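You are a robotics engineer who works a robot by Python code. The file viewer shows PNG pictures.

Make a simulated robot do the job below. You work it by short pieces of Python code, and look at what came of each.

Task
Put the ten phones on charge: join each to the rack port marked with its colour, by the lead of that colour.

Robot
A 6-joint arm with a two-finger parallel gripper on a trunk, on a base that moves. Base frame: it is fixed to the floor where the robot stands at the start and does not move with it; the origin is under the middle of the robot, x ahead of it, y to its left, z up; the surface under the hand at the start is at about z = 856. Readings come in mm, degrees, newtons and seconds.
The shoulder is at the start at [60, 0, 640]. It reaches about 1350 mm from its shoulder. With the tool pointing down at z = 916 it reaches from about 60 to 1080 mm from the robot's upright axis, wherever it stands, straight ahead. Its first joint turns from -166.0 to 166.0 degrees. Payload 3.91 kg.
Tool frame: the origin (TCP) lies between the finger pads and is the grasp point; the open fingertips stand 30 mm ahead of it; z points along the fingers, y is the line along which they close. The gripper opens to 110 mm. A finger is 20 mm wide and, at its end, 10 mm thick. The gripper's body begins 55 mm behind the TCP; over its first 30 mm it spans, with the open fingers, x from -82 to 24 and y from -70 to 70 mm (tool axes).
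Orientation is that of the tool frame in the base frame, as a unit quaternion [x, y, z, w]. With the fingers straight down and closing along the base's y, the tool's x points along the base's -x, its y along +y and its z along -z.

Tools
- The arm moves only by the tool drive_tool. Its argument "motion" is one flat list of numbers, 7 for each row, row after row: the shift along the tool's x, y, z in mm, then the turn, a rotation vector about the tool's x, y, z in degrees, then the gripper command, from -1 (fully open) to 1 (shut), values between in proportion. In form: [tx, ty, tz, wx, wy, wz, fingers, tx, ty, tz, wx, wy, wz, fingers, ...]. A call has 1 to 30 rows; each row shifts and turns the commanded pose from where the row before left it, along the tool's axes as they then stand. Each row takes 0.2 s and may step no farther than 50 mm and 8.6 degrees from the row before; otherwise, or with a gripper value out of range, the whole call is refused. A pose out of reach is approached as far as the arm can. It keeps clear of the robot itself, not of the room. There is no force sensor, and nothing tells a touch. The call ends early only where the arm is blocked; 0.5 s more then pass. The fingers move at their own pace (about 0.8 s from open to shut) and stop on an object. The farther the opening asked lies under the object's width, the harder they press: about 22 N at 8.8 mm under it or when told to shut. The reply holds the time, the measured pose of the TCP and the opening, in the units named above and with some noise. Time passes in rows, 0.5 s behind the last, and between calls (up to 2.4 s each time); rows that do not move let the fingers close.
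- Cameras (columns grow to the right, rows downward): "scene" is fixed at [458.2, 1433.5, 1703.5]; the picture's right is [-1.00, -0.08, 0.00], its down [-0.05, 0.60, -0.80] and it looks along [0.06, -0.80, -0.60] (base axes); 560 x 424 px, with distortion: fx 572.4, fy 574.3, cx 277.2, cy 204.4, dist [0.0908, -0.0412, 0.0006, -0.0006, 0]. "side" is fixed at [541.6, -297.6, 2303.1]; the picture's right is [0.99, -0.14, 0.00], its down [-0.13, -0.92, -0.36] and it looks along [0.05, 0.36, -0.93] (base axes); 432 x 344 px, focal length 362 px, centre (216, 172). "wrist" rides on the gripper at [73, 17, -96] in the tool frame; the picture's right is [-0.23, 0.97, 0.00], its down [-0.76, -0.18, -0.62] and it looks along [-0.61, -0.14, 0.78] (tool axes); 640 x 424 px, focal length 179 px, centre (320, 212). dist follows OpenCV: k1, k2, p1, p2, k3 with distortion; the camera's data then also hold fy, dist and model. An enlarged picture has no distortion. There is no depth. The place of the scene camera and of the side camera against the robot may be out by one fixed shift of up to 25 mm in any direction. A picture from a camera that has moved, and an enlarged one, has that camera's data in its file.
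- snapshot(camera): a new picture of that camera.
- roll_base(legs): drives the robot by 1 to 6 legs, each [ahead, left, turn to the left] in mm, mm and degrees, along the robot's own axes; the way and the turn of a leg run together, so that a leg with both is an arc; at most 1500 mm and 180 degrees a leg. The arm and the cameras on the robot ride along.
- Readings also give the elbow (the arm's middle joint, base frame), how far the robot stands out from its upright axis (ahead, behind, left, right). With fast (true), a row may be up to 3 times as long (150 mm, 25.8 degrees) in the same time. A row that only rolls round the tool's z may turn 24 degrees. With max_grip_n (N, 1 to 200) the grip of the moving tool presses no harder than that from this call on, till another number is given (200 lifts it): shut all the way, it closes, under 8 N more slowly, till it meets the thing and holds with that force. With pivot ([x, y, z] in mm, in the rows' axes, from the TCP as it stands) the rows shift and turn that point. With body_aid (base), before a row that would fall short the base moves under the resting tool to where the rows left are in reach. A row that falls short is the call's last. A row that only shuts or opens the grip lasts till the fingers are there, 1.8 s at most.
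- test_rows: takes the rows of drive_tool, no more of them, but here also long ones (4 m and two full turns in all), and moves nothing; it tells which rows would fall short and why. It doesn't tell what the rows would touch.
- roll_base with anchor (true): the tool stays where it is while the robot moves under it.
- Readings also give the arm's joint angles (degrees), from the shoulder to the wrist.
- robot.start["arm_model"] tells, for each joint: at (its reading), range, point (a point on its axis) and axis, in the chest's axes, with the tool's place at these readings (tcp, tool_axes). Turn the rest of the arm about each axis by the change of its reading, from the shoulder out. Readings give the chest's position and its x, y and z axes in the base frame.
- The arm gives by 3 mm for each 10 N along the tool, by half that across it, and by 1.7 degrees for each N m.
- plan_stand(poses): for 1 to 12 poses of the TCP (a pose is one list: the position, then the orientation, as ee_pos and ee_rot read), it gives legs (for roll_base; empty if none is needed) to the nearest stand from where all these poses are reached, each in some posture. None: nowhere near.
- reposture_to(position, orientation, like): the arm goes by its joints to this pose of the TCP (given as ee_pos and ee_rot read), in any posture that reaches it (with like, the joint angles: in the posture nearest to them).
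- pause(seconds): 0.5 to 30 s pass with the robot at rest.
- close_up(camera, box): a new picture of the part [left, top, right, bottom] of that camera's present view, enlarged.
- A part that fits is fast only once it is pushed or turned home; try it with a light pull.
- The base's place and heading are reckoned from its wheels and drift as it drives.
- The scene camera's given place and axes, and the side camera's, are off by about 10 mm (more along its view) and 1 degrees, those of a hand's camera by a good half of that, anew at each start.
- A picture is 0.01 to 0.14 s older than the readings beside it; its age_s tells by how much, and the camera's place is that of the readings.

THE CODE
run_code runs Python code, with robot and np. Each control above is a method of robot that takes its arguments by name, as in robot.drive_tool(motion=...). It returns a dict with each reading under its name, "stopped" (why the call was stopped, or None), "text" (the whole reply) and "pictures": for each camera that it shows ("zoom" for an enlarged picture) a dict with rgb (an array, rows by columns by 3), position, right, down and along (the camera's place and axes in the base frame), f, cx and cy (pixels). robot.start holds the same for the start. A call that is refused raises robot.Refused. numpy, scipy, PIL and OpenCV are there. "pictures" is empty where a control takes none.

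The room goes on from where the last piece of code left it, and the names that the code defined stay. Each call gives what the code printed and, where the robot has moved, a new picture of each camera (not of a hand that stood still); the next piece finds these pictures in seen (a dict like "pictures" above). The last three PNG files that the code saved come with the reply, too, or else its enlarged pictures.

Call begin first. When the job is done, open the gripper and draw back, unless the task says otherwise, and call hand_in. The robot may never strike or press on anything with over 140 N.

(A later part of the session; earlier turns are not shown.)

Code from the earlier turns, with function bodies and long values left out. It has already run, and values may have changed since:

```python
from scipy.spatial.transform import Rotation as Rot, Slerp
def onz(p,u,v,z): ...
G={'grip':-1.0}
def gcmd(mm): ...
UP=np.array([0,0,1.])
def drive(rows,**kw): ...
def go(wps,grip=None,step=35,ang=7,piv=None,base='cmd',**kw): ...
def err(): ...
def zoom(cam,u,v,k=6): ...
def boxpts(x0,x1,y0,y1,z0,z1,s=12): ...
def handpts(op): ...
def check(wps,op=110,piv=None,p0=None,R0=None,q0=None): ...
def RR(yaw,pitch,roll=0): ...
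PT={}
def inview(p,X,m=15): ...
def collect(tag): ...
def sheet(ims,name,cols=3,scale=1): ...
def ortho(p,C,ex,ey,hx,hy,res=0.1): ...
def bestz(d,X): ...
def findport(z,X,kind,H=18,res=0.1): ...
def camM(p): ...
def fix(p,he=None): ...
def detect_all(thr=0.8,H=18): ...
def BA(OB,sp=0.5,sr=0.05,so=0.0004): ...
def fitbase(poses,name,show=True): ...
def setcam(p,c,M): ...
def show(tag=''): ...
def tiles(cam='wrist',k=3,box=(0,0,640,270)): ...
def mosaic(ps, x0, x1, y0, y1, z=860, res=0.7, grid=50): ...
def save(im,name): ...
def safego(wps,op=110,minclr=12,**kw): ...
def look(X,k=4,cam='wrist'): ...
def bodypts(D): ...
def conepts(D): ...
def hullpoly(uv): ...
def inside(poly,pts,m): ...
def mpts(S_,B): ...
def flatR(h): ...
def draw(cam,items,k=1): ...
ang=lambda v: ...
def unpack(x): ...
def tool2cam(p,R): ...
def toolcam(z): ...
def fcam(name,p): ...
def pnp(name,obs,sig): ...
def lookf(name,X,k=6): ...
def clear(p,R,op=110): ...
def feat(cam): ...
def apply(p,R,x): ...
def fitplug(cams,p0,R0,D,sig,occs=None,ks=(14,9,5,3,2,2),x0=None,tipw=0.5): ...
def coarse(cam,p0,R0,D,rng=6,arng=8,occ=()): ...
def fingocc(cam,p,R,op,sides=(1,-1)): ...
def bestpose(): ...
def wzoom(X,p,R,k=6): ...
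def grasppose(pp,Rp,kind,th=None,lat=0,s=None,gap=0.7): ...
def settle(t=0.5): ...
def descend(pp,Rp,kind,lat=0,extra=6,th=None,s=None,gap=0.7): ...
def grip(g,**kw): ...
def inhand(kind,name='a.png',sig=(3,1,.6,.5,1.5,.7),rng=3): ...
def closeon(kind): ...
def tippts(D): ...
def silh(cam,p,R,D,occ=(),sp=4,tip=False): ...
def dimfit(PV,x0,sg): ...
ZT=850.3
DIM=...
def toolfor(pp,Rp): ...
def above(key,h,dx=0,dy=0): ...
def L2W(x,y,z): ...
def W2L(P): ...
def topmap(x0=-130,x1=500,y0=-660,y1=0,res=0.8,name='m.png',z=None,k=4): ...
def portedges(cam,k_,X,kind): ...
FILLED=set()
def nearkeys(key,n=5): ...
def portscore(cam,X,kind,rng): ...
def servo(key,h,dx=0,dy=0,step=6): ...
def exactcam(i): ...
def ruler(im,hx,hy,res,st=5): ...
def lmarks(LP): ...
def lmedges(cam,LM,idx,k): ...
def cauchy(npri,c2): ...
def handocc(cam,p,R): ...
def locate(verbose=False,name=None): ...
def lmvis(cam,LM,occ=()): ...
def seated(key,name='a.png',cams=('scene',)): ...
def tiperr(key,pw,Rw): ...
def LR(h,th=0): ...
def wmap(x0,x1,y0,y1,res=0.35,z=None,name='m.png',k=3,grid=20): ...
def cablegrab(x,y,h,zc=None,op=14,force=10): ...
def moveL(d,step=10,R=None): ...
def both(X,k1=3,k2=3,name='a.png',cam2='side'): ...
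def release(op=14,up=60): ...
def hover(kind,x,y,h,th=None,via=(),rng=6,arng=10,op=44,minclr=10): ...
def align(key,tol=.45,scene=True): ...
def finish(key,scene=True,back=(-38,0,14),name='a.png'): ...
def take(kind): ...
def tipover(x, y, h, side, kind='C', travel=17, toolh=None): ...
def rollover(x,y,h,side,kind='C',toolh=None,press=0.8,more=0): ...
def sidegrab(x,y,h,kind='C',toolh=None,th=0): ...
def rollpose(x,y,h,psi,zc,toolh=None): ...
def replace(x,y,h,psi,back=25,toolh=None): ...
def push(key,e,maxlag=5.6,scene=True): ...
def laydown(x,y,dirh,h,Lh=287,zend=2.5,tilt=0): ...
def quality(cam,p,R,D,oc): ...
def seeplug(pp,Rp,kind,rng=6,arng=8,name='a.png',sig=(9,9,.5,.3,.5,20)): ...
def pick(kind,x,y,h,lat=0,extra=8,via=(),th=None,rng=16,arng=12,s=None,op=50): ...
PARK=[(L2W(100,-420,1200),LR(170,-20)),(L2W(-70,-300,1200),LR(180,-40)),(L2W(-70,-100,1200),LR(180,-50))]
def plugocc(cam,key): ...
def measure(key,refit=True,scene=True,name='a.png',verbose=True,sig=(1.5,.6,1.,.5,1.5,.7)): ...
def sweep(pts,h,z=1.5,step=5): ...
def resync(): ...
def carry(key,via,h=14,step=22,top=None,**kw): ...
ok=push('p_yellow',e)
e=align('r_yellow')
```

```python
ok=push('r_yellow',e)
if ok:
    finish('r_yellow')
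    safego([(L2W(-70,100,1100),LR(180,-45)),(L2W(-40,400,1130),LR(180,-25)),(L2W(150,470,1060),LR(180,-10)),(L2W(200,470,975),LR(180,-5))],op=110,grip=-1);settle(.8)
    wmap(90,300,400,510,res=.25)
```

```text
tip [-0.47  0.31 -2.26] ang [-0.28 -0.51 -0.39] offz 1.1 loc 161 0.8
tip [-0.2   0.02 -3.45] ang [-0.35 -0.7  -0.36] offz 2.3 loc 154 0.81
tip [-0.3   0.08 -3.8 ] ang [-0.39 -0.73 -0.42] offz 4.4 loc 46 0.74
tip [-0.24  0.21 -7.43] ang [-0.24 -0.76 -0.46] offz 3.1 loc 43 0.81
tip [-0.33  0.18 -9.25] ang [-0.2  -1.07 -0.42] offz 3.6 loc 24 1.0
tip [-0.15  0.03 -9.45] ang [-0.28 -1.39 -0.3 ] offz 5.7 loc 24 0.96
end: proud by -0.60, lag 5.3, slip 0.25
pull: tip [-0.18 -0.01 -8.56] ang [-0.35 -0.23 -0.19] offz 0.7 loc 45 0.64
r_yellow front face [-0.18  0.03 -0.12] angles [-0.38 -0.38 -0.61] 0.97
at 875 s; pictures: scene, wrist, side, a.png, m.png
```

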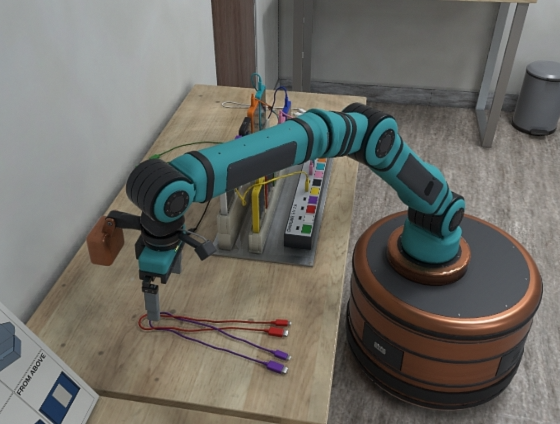

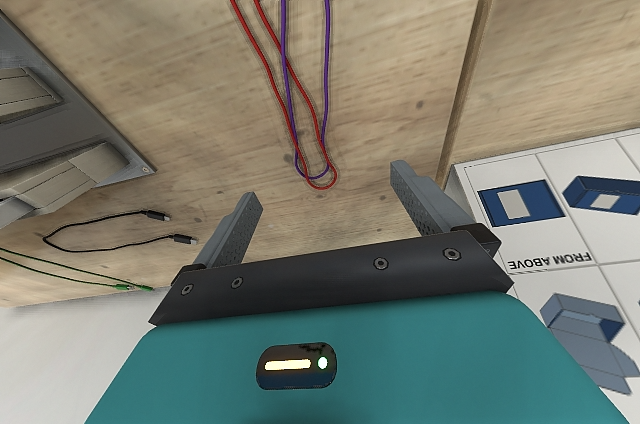

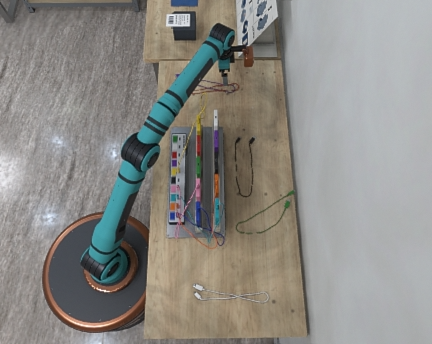

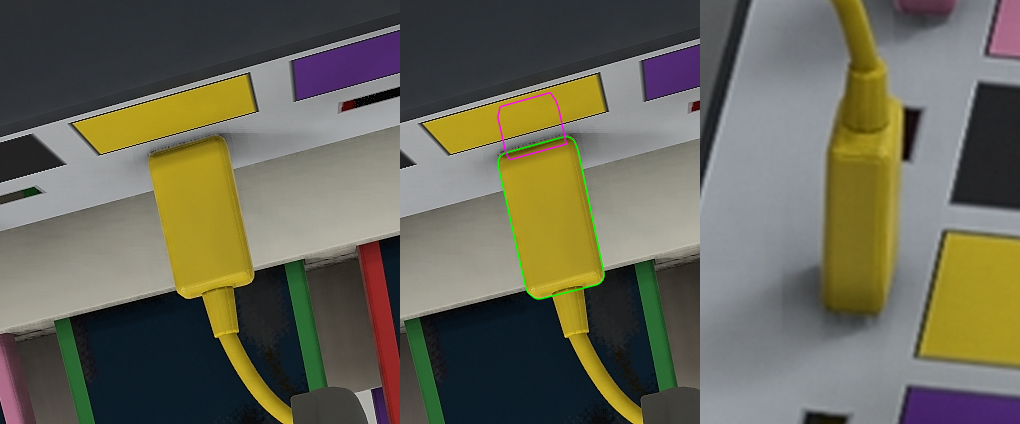

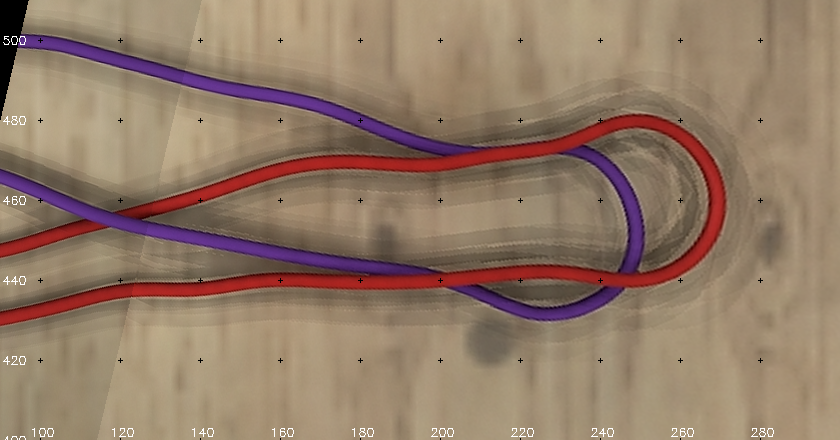

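```python
def pathinfo(wps,op=3): print(check(wps,op))
safego([(L2W(265,460,960),LR(90,0))],op=60,grip=gcmd(30));settle();G['off']=bestpose()[0]-G['cp']
cablegrab(267.5,460,90,op=11)
def tipat(x,y,z,h,th): R=LR(h,th);return L2W(x,y,z)-R@[0,0,30],R
wps=[tipat(262,458,875,90,0),tipat(225,450,965,90,10),tipat(160,440,1050,90,22),tipat(100,430,1100,90,28),tipat(110,420,1160,90,32)]
pathinfo(wps);safego(wps,op=3,step=18,minclr=-3);settle(1.5);both(L2W(110,440,930),2.2,2.5,cam2='wrist')
```

```text
at [266.87 459.52 852.74]
opening 3.3
{'clr': array([227.54,  95.46,  68.51,  12.08, 140.33]), 'marg': array([117.15,  73.19,  39.98, 144.51,  21.53,  29.28]), 'dq': np.float64(2.2), 'q5': np.float64(76.0), 'q': array([-45.18,  20.56,  55.18,  19.49,  78.76, 142.4 ])}
at 891 s; pictures: scene, wrist, side, a.png
```

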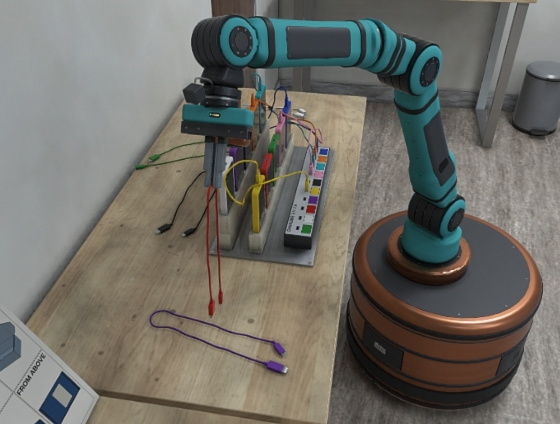

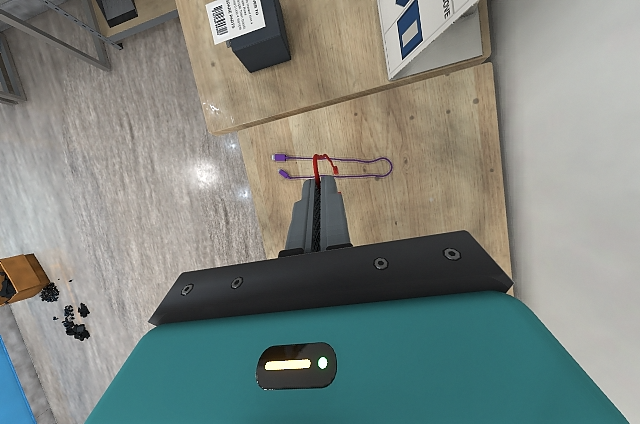

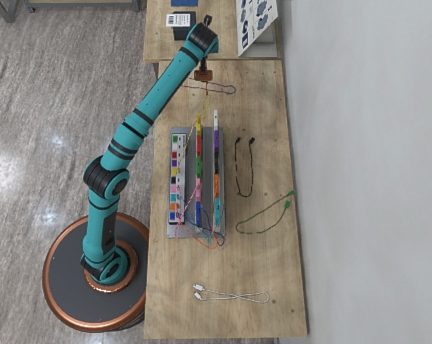

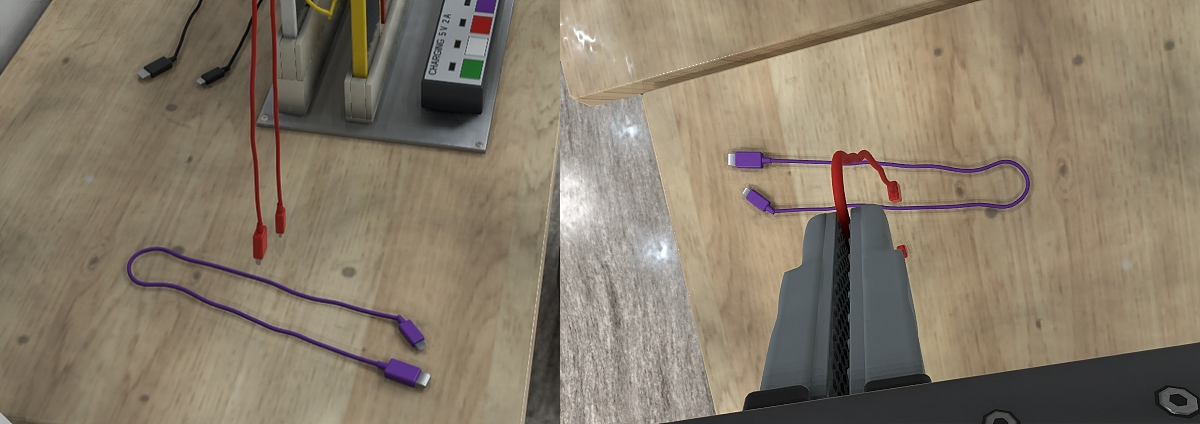

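```python
w=fix(seen['wrist']);print('spill at',onz(w,72,322,0),onz(w,20,280,0))
save(zoom('wrist',60,290,3.5)['rgb'],'a.png')
G['off']=np.array([-1.,0,1.])
w1=[tipat(60,400,1165,90,30),tipat(-5,380,1160,90,28)]
safego(w1,op=3,step=15);settle(3)
safego(laydown(-5,380,0,90,tilt=28),op=3,step=18,minclr=-2);settle(1)
release()
safego([(L2W(220,420,1000),LR(120,0)),(L2W(60,430,1100),LR(170,-10)),(L2W(-60,350,1150),LR(180,-35)),(L2W(-70,50,1180),LR(180,-50))],op=14)
topmap(-130,400,200,620,res=.7)
```

```text
spill at [-2313.45   228.82     0.  ] [-2716.13   788.07     0.  ]
at 913 s; pictures: scene, wrist, side, a.png, m.png
```

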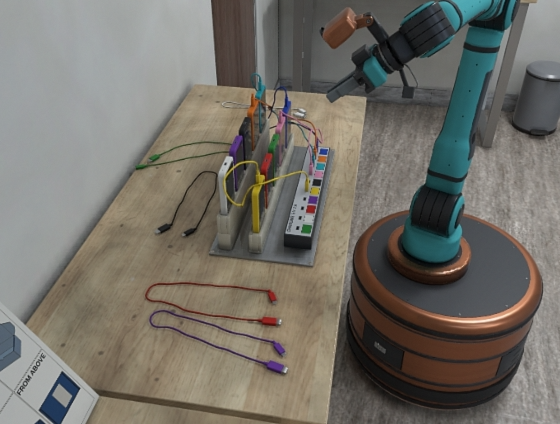

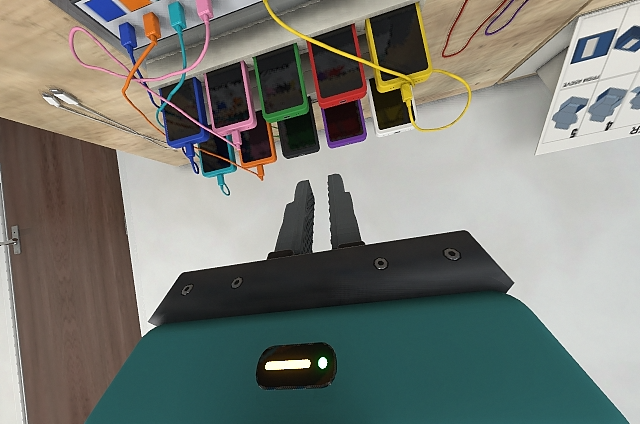

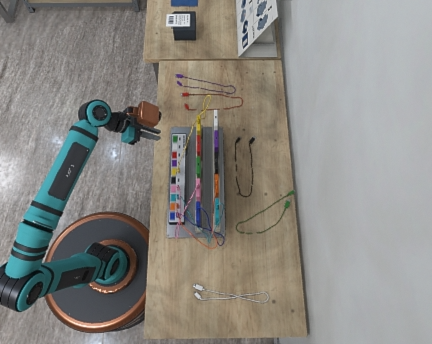

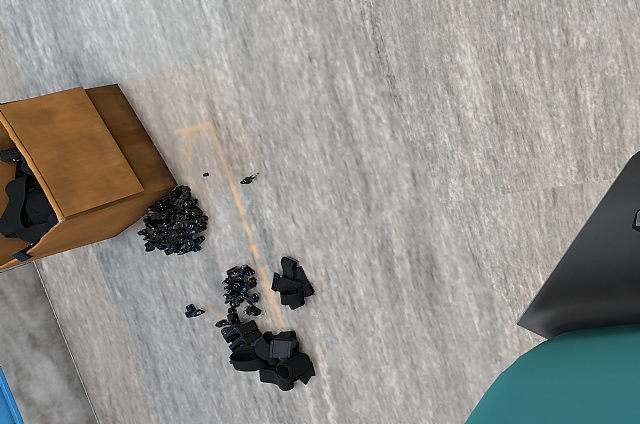

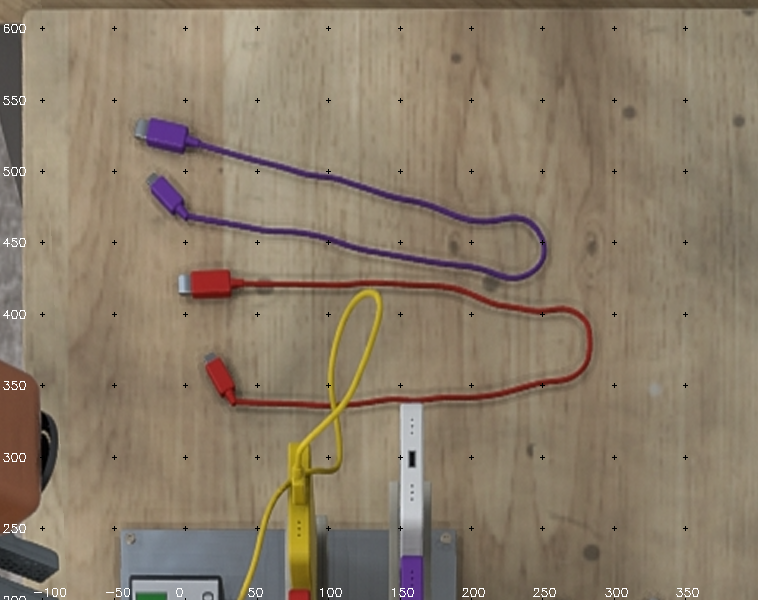

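```python
safego([(L2W(-60,350,1130),LR(180,-30)),(L2W(10,390,1020),LR(215,0))],op=14)
sweep([(34+35*np.cos(np.radians(a)),338+35*np.sin(np.radians(a))) for a in (72,90,105,120,135,150,160)],215)
wmap(-50,70,300,440,res=.35)
```

```text
at 928 s; pictures: scene, wrist, side, m.png
```

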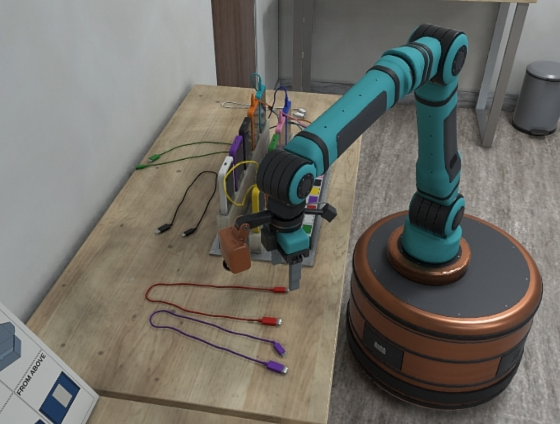

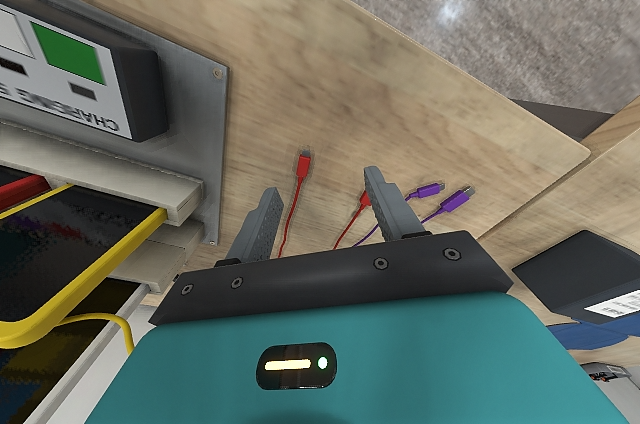

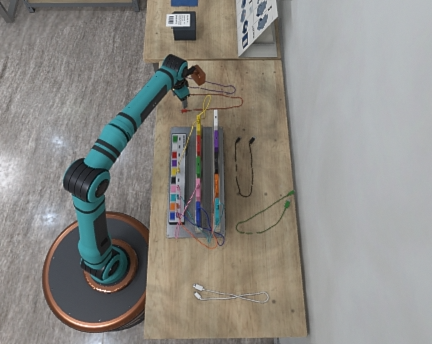

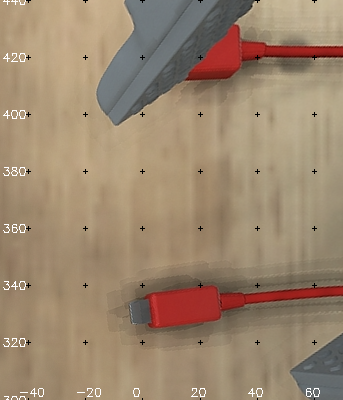

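```python
def shiftplug(kind,x,y,h,x2,y2,h2,th=-25,lift=6):
    def pose(x,y,h,dz):
        R=LR(h,th);return L2W(x,y,ZT+1.0+10*abs(np.sin(np.radians(th)))+dz)-R@[0,0,30],R
    p,R=pose(x,y,h,30);safego([(p+UP*30-G['off'],R),(p-G['off'],R)],op=30,grip=gcmd(DIM[kind]['W']+12));settle(.8);G['off']=bestpose()[0]-G['cp']
    go([(pose(x,y,h,14)[0]-G['off'],R),(pose(x,y,h,0)[0]-G['off'],R)],step=5);settle();o=grip(1,max_grip_n=200);print('opening',o);assert o>DIM[kind]['W']-2.5
    w=[pose(x,y,h,lift),pose(x2,y2,h2,lift)];safego([(p-G['off'],R) for p,R in w],op=16,step=12,minclr=-3);settle();G['off']=bestpose()[0]-G['cp']
    p,R=pose(x2,y2,h2,0.3);go([(p-G['off'],R)],step=3);settle();grip(gcmd(DIM[kind]['W']+8));moveL((0,0,45),step=12)
shiftplug('C',14,332.5,186,-50,368,186)
hover('C',-50,368,186,rng=10,arng=20,op=50)
save(lookf('scene',L2W(60,330,950),3)['rgb'],'b.png')
```

```text
opening 11.5
plug [-51.16 368.53 854.2 ] 180.4 q 1.0 tilt [ 0.05 -0.1 ] off [0.75 0.48 1.78]
local [-51.16 368.53 854.2 ] 180.4
at 944 s; pictures: scene, wrist, side, a.png, b.png
```

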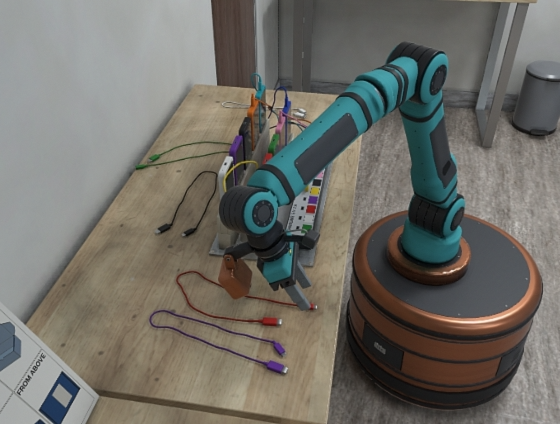

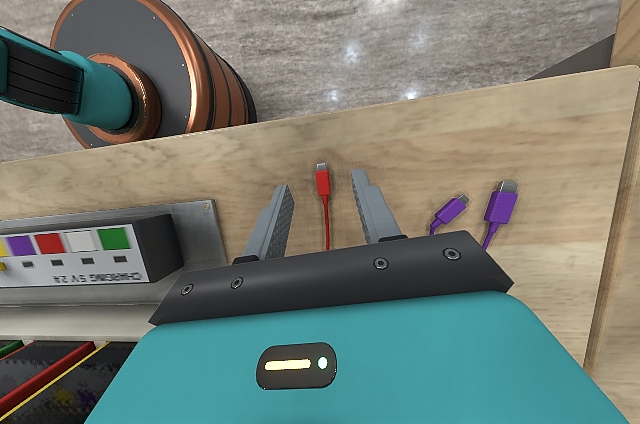

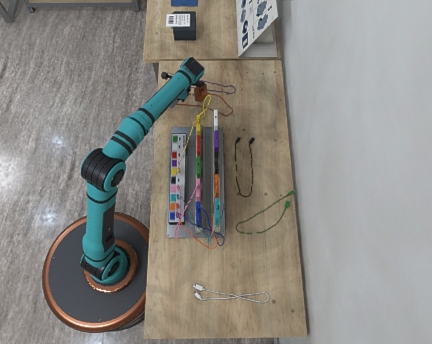

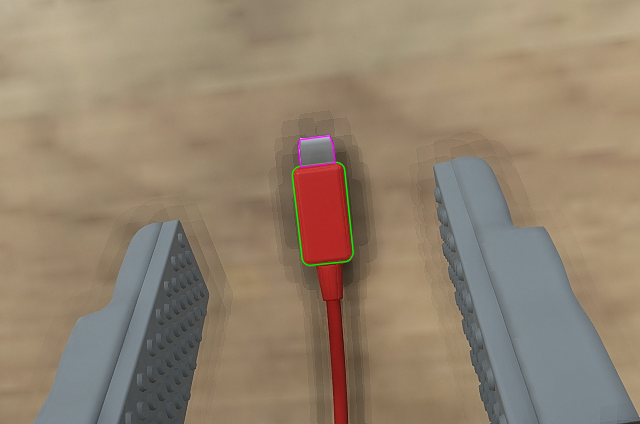

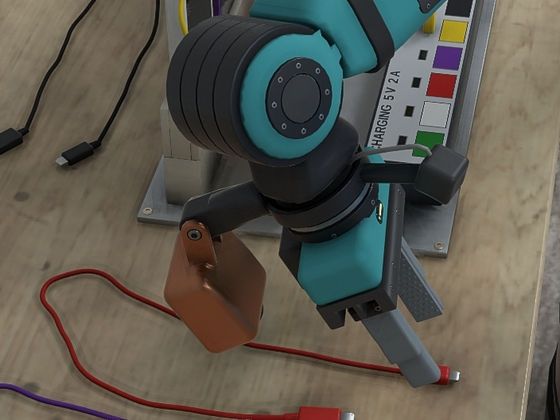

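```python
def grasp(kind,lat=0,extra=8):
    assert G['q']>.7,'poor fit'
    descend(*G['pl'],kind,lat=lat,extra=extra);p,R=bestpose();hgt=(p+R@[-10,0,30])[2]-ZT
    assert hgt<2.5,'finger high %.1f'%hgt
    take(kind)
grasp('C')
carry('p_red',[(L2W(-45,372,960),LR(180,5)),(L2W(-25,320,1060),LR(180,-35)),(L2W(10,200,1110),LR(180,-58)),(L2W(40,100,1100),LR(180,-62))],top=25)
e=align('p_red');both(L2W(60,260,950),2.5,3,name='b.png')
```

```text
plug [-50.59 368.29 854.14] 180.4 q 0.94 tilt [ 0.1  -0.07] off [ 1.03 -0.53  2.65]
plug [-51.92 368.1  853.89] 180.4 q 0.95 tilt [ 0.12 -0.09] off [-0.51 -0.93  2.13]
open 20.4 corner in plug frame [1.88 0.33 0.55]
in hand [10.85 -0.   37.11] tilt 27.6 {'n': 145, 'inl': 0.44, 'med': 0.77, 'x': array([-0.,  0.,  0., -0.,  0., -0.])} open 11.4
loc {'n': 186, 'inl': 0.76, 'med': 0.14, 'x': array([-0.11,  0.7 , -0.56,  0.03, -0.  , -0.01])}
fit 0.75 [ 0.11  0.03  0.81 -0.1  -0.7   0.15] rel [11.32 -0.03 36.44] 26.9
tip [-0.13  1.85 10.08] ang [-0.09  0.76 -0.12] offz -1.2 loc 186 0.76
tip [ 0.64 -0.31  5.07] ang [0.09 0.04 0.41] offz -0.1 loc 185 0.76
tip [-0.01 -0.98  1.97] ang [ 0.03  0.22 -0.09] offz -0.1 loc 188 0.76
tip [-0.2   1.07  1.06] ang [ 0.04  0.17 -0.09] offz -0.8 loc 193 0.77
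tip [ 0.14 -0.12  1.67] ang [-0.03  0.24 -0.04] offz -0.7 loc 187 0.76
at 963 s; pictures: scene, wrist, side, a.png, b.png
```

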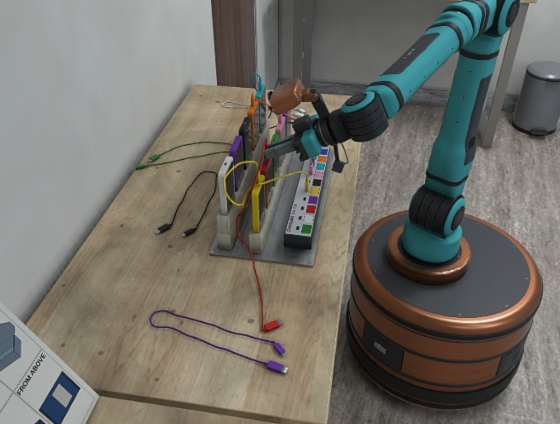

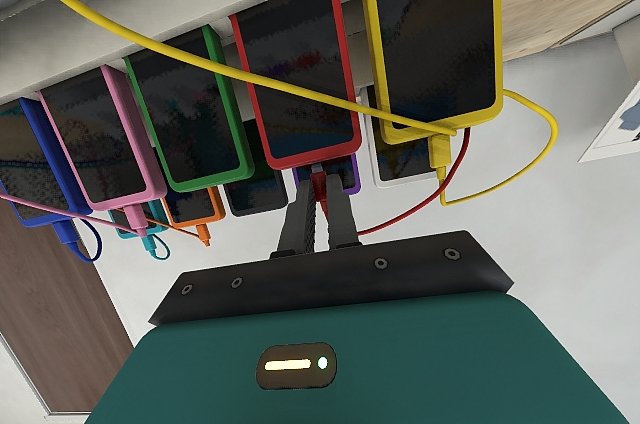

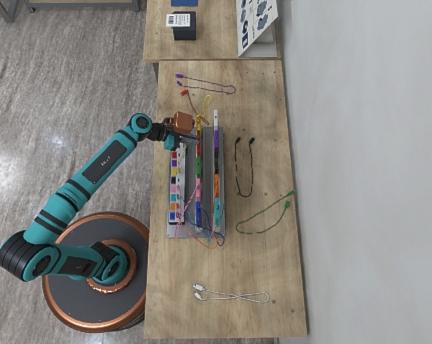

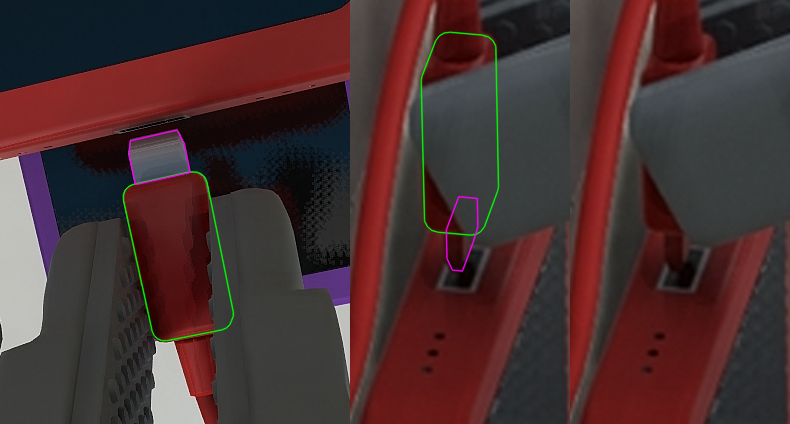

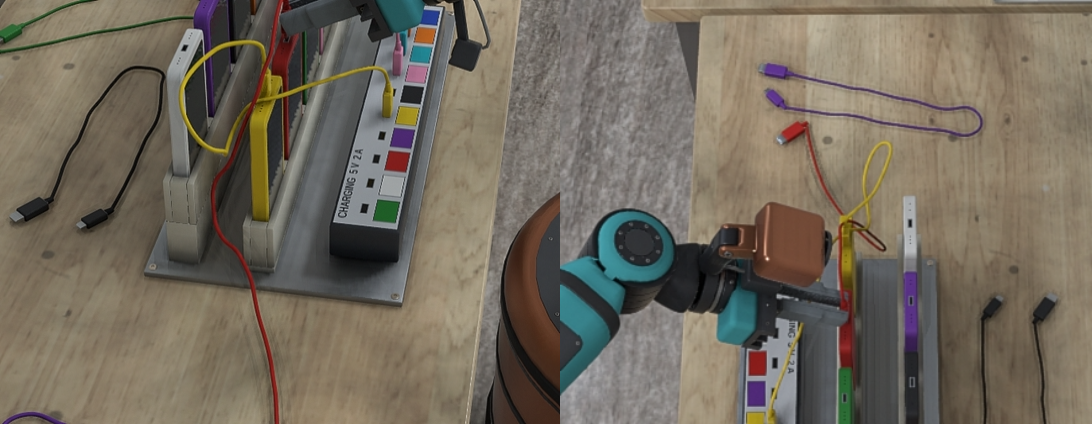

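```python
ok=push('p_red',e)
if ok:
    finish('p_red');resync()
    safego([(L2W(-50,200,1130),LR(180,-40)),(L2W(-30,400,1050),LR(200,-10)),(L2W(0,415,950),LR(220,10))],op=60,grip=gcmd(70));settle(.8)
    wmap(-50,80,350,480,res=.35)
```

```text
tip [-0.26  0.27 -1.34] ang [ 0.16 -0.25 -0.03] offz 0.7 loc 196 0.8
tip [-0.77  0.2  -2.63] ang [ 0.14 -0.42 -0.05] offz 1.8 loc 196 0.77
tip [-0.14  0.1  -3.38] ang [ 0.25 -0.53  0.06] offz 3.5 loc 182 0.77
tip [-0.23  0.16 -6.29] ang [ 0.15 -0.44 -0.01] offz 2.8 loc 186 0.81
tip [-0.48  0.26 -6.39] ang [ 0.27 -0.89 -0.05] offz 5.0 loc 187 0.76
end: proud by -0.14, lag 5.8, slip 0.21
pull: tip [ 0.03  0.8  -5.36] ang [ 0.17  0.21 -0.02] offz -0.3 loc 158 0.75
p_red front face [0.26 0.17 0.01] angles [ 0.04 -0.48 -1.12] 0.88
resync [-0.3  -0.4   0.53] [ 0.11 -0.22  0.28]
at 984 s; pictures: scene, wrist, side, a.png, m.png
```

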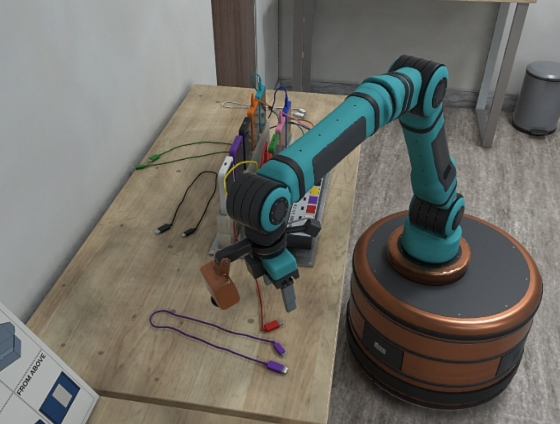

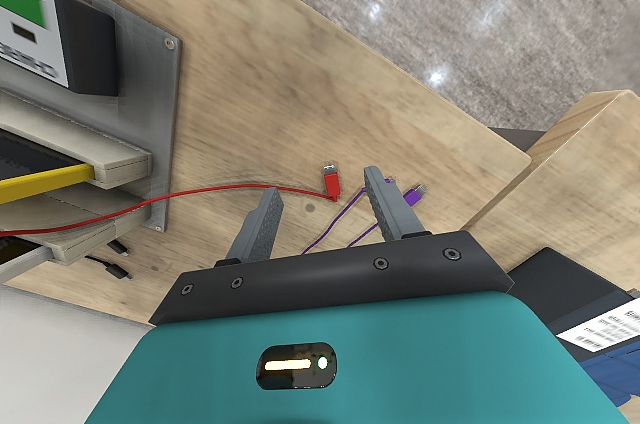

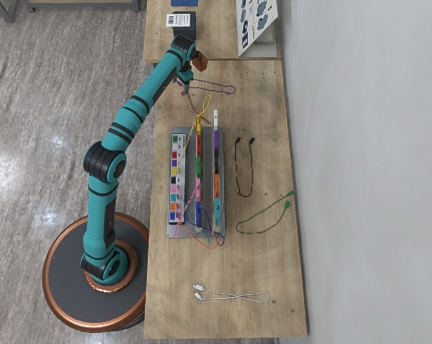

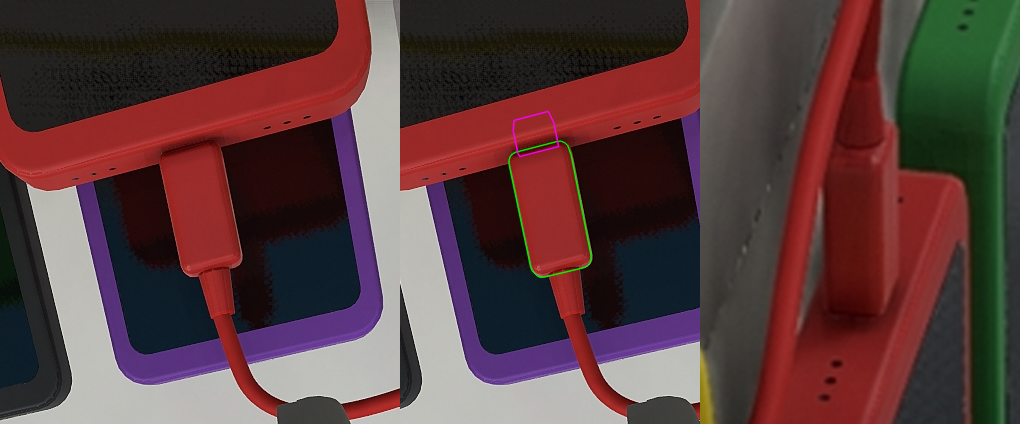

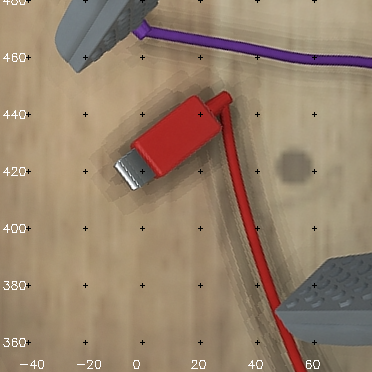

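```python
def shiftplug(kind,x,y,h,x2,y2,h2,th=-25,lift=6,extra=12):
    def pose(x,y,h,dz):
        R=LR(h,th);return L2W(x,y,ZT+1.0+10*abs(np.sin(np.radians(th)))+dz)-R@[0,0,30],R
    p,R=pose(x,y,h,30);safego([(p+UP*30-G['off'],R),(p-G['off'],R)],op=30,grip=gcmd(DIM[kind]['W']+extra));settle(.8);G['off']=bestpose()[0]-G['cp']
    go([(pose(x,y,h,14)[0]-G['off'],R),(pose(x,y,h,0)[0]-G['off'],R)],step=5);settle();print('height over aim',(bestpose()[0]-pose(x,y,h,0)[0])[2]);o=grip(1,max_grip_n=200);print('opening',o);assert o>DIM[kind]['W']-2.5
    w=[pose(x,y,h,lift),pose(x2,y2,h2,lift)];safego([(p-G['off'],R) for p,R in w],op=16,step=12,minclr=-3);settle();G['off']=bestpose()[0]-G['cp']
    p,R=pose(x2,y2,h2,0.3);go([(p-G['off'],R)],step=3);settle();grip(gcmd(DIM[kind]['W']+8));moveL((0,0,45),step=12)
shiftplug('A',8,429.5,216,-48,385,176,th=-15,extra=8)
hover('A',-43,385,176,rng=10,arng=24,op=50)
```

```text
height over aim -0.5403432241096198
opening 15.0
plug [-43.59 386.05 854.6 ] 177.2 q 0.98 tilt [ 0.15 -0.13] off [1.24 0.76 0.35]
local [-43.59 386.05 854.6 ] 177.2
at 999 s; pictures: scene, wrist, side, a.png
```

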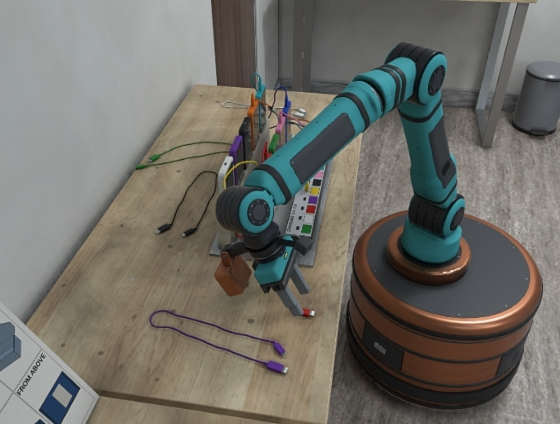

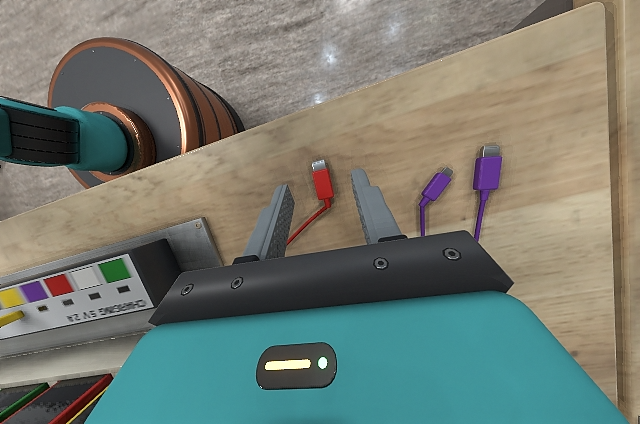

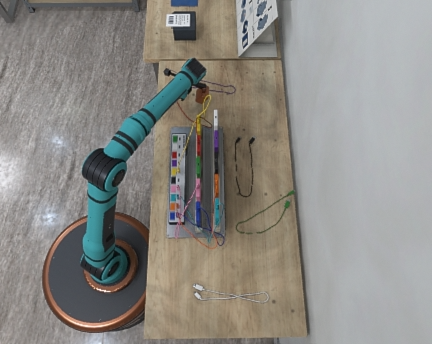

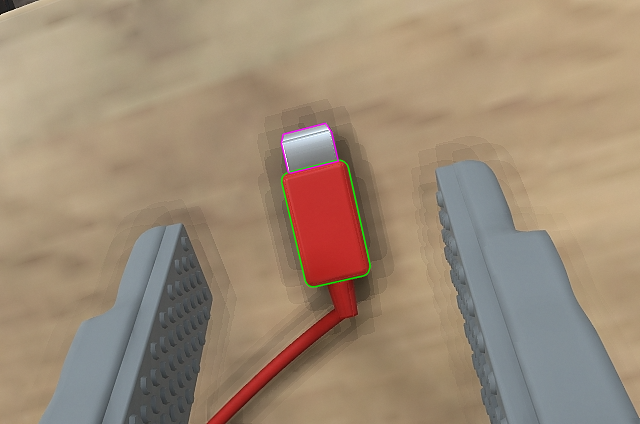

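```python
grasp('A')
carry('r_red',[(L2W(-45,385,950),LR(180,8)),(L2W(-30,310,990),LR(180,-30)),(L2W(-15,200,985),LR(180,-58)),(L2W(-15,110,975),LR(180,-62))],top=20)
e=align('r_red');both(L2W(40,180,960),2.5,3,name='b.png')
```

```text
plug [-43.73 385.43 854.59] 177.3 q 0.68 tilt [ 0.11 -0.16] off [1.46 0.53 0.72]
plug [-43.66 385.46 854.17] 176.9 q 0.94 tilt [ 0.18 -0.13] off [ 1.96 -0.43  0.59]
open 24.3 corner in plug frame [4.46 0.84 1.26]
in hand [12.46 -0.11 36.94] tilt 27.5 {'n': 195, 'inl': 0.83, 'med': 0.22, 'x': array([-0.15,  0.11,  1.09,  0.  , -0.25,  0.69])} open 14.8
loc {'n': 172, 'inl': 0.84, 'med': 0.2, 'x': array([-0.02,  0.5 , -0.15,  0.05,  0.02, -0.02])}
fit 0.75 [ 0.04 -0.03 -0.65 -0.24 -0.35 -0.16] rel [12.2  -0.09 37.54] 27.1
tip [-0.71  2.01 13.61] ang [0.07 0.28 0.11] offz 0.7 loc 172 0.84
tip [-0.3   0.14  3.  ] ang [-0.06  0.31  0.08] offz -0.3 loc 153 0.8
tip [0.62 0.18 2.16] ang [-0.05  0.32  0.14] offz -0.1 loc 152 0.86
tip [-0.4  -0.28  1.88] ang [-0.08  0.22  0.13] offz 0.1 loc 149 0.84
at 1015 s; pictures: scene, wrist, side, a.png, b.png
```

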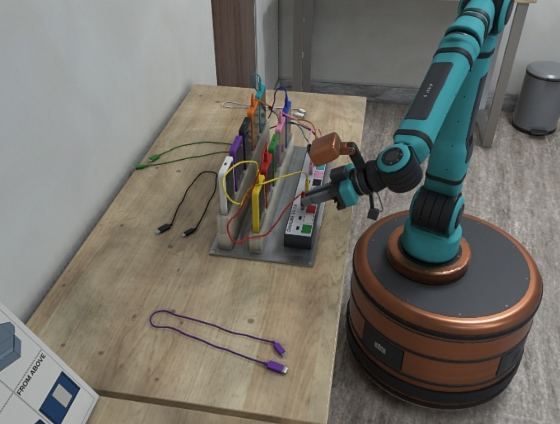

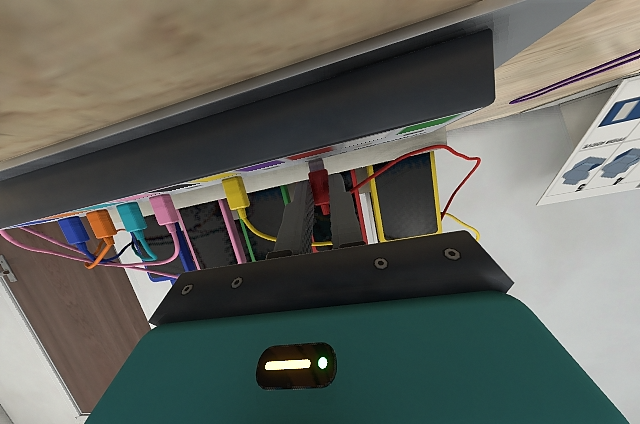

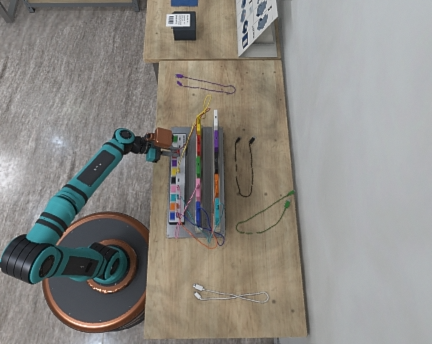

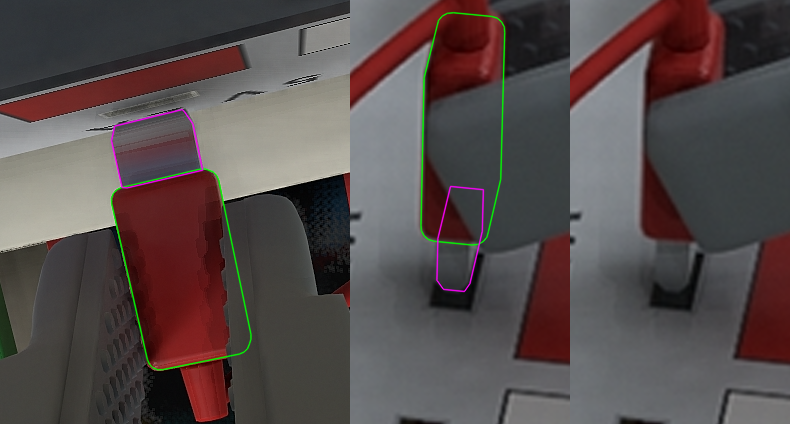

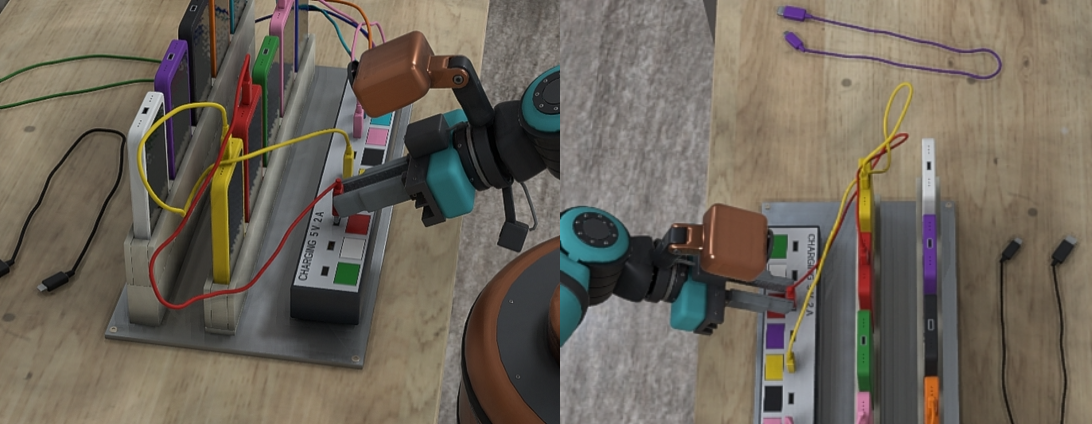

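```python
ok=push('r_red',e)
print(ok)
if ok: finish('r_red')
```

```text
tip [-0.5  -0.53 -1.35] ang [-0.22  0.17  0.03] offz 1.7 loc 142 0.86
tip [-0.36 -0.41 -2.69] ang [-0.2   0.09  0.05] offz 2.8 loc 140 0.84
tip [-0.3  -0.27 -4.01] ang [ 0.06 -0.41 -0.34] offz 3.8 loc 133 0.86
tip [-0.22 -0.03 -5.07] ang [-0.06 -0.42 -0.41] offz 5.1 loc 30 0.93
tip [-0.2  -0.1  -6.92] ang [-0.1  -0.4  -0.31] offz 4.9 loc 31 0.84
tip [-0.16 -0.18 -8.16] ang [ 0.01 -0.59 -0.31] offz 5.4 loc 26 0.88
tip [-0.23 -0.26 -8.43] ang [-0.08 -0.81 -0.29] offz 6.4 loc 35 0.71
tip [-0.24 -0.38 -8.59] ang [-0.1  -1.04 -0.22] offz 7.3 loc 36 0.72
end: proud by 0.26, lag 7.2, slip 0.18
True
pull: tip [-0.3  -0.38 -7.74] ang [-0.24  0.3  -0.24] offz 0.4 loc 29 0.93
r_red front face [-0.15 -0.33 -0.04] angles [-0.1  -0.29 -0.23] 0.82
at 1034 s; pictures: scene, wrist, side, a.png
```

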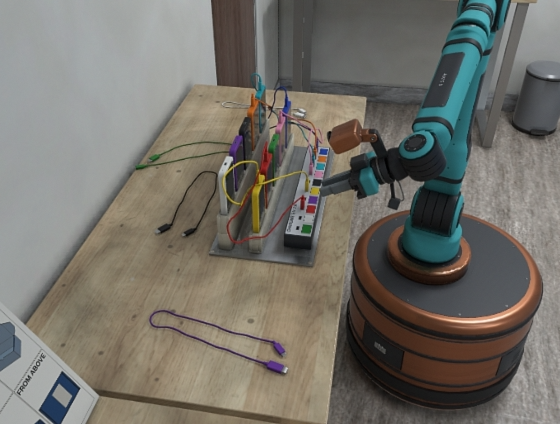

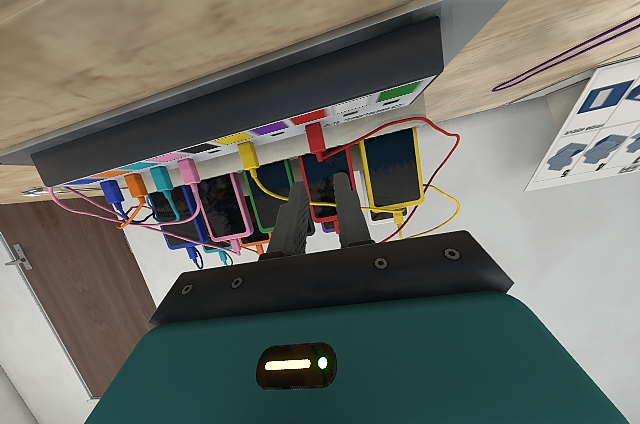

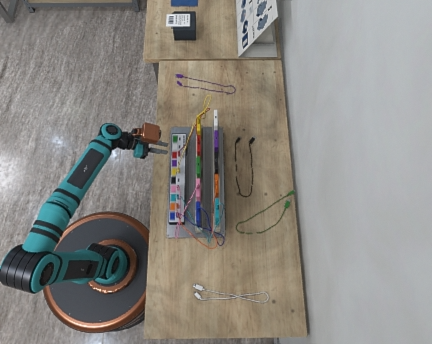

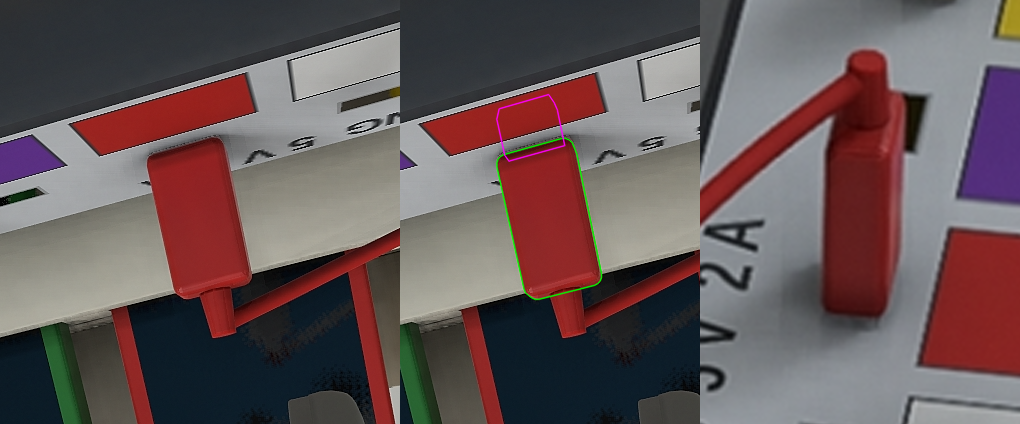

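```python
import inspect
print(FILLED)
for k in PT: print(k, np.round(W2L(PT[k]),1))
print(DIM)
print(PARK)
print(np.round(W2L(G['cp']),1))
```

```text
{'r_blue', 'r_yellow', 'p_red', 'r_orange', 'p_orange', 'r_teal', 'p_pink', 'r_pink', 'p_yellow', 'p_teal', 'r_red', 'p_blue'}
r_blue [  -0.  -171.   892.5]
r_orange [  -0.  -133.   892.4]
r_teal [ -0.  -95.  892.5]
r_pink [ -0.  -57.  892.5]
r_black [ -0.  -19.  892.5]
r_yellow [ -0.   19.  892.4]
r_purple [ -0.   57.  892.5]
r_red [ -0.   95.  892.4]
r_white [ -0.  133.  892.5]
r_green [  0.  171.  892.4]
p_blue [  86.  -184.  1014.4]
p_pink [  86.   -92.  1014.4]
p_green [  86.    -0.  1014.3]
p_red [  86.    92.  1014.3]
p_yellow [  85.9  183.9 1014.3]
p_teal [ 156.  -184.  1054.4]
p_orange [ 156.   -92.  1054.3]
p_black [ 156.    -0.  1054.4]
p_purple [ 155.9   92.  1054.3]
p_white [ 155.9  183.9 1054.4]
{'A': {'L': 27.73, 'W': 15.83, 'T': 8.95, 'r': 1.96, 'l': 8.85, 'w': 11.8, 't': 4.4, 'c': 0.8, 'cl': 2.0}, 'C': {'L': 23.65, 'W': 12.3, 'T': 7.85, 'r': 1.88, 'l': 6.25, 'w': 8.1, 't': 2.4, 'c': 0.55, 'cl': 2.0}}
[(array([ 509.56, -162.56, 1200.  ]), array([[-0.9 ,  0.29,  0.33],
       [ 0.27,  0.96, -0.1 ],
       [-0.34,  0.  , -0.94]])), (array([ 354.67,  -23.61, 1200.  ]), array([[-0.76,  0.12,  0.64],
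       [ 0.09,  0.99, -0.07],
       [-0.64,  0.  , -0.77]])), (array([ 377.92,  175.04, 1200.  ]), array([[-0.64,  0.12,  0.76],
       [ 0.07,  0.99, -0.09],
       [-0.77, -0.  , -0.64]]))]
[-70.7  92.9 967.9]
at 1034 s; pictures: none, as the robot has not moved
```

```python
topmap(-130,500,-100,620,res=0.8)
```

```text
at 1034 s; pictures: m.png
```

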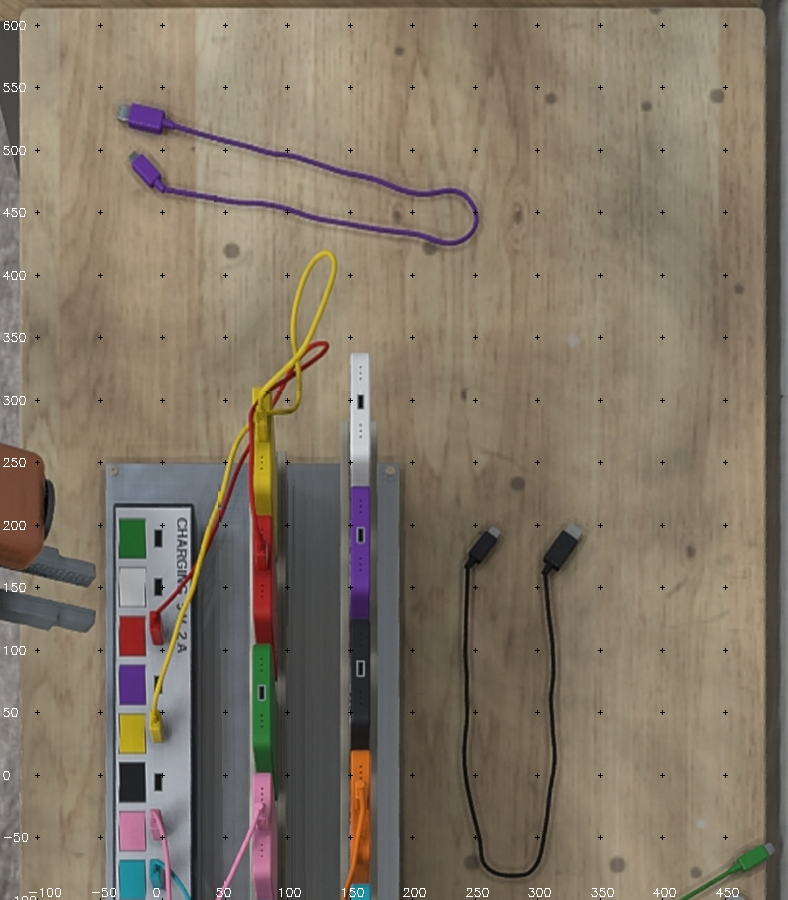

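```python
resync()
safego([(L2W(-90,100,1060),LR(180,-58)),(L2W(-70,100,1180),LR(180,-50))],op=25)
settle(.5)
topmap(-130,500,-620,60,res=0.8)
```

```text
resync [0.87 1.58 0.42] [-0.11  0.19 -0.47]
at 1037 s; pictures: scene, wrist, side, m.png
```

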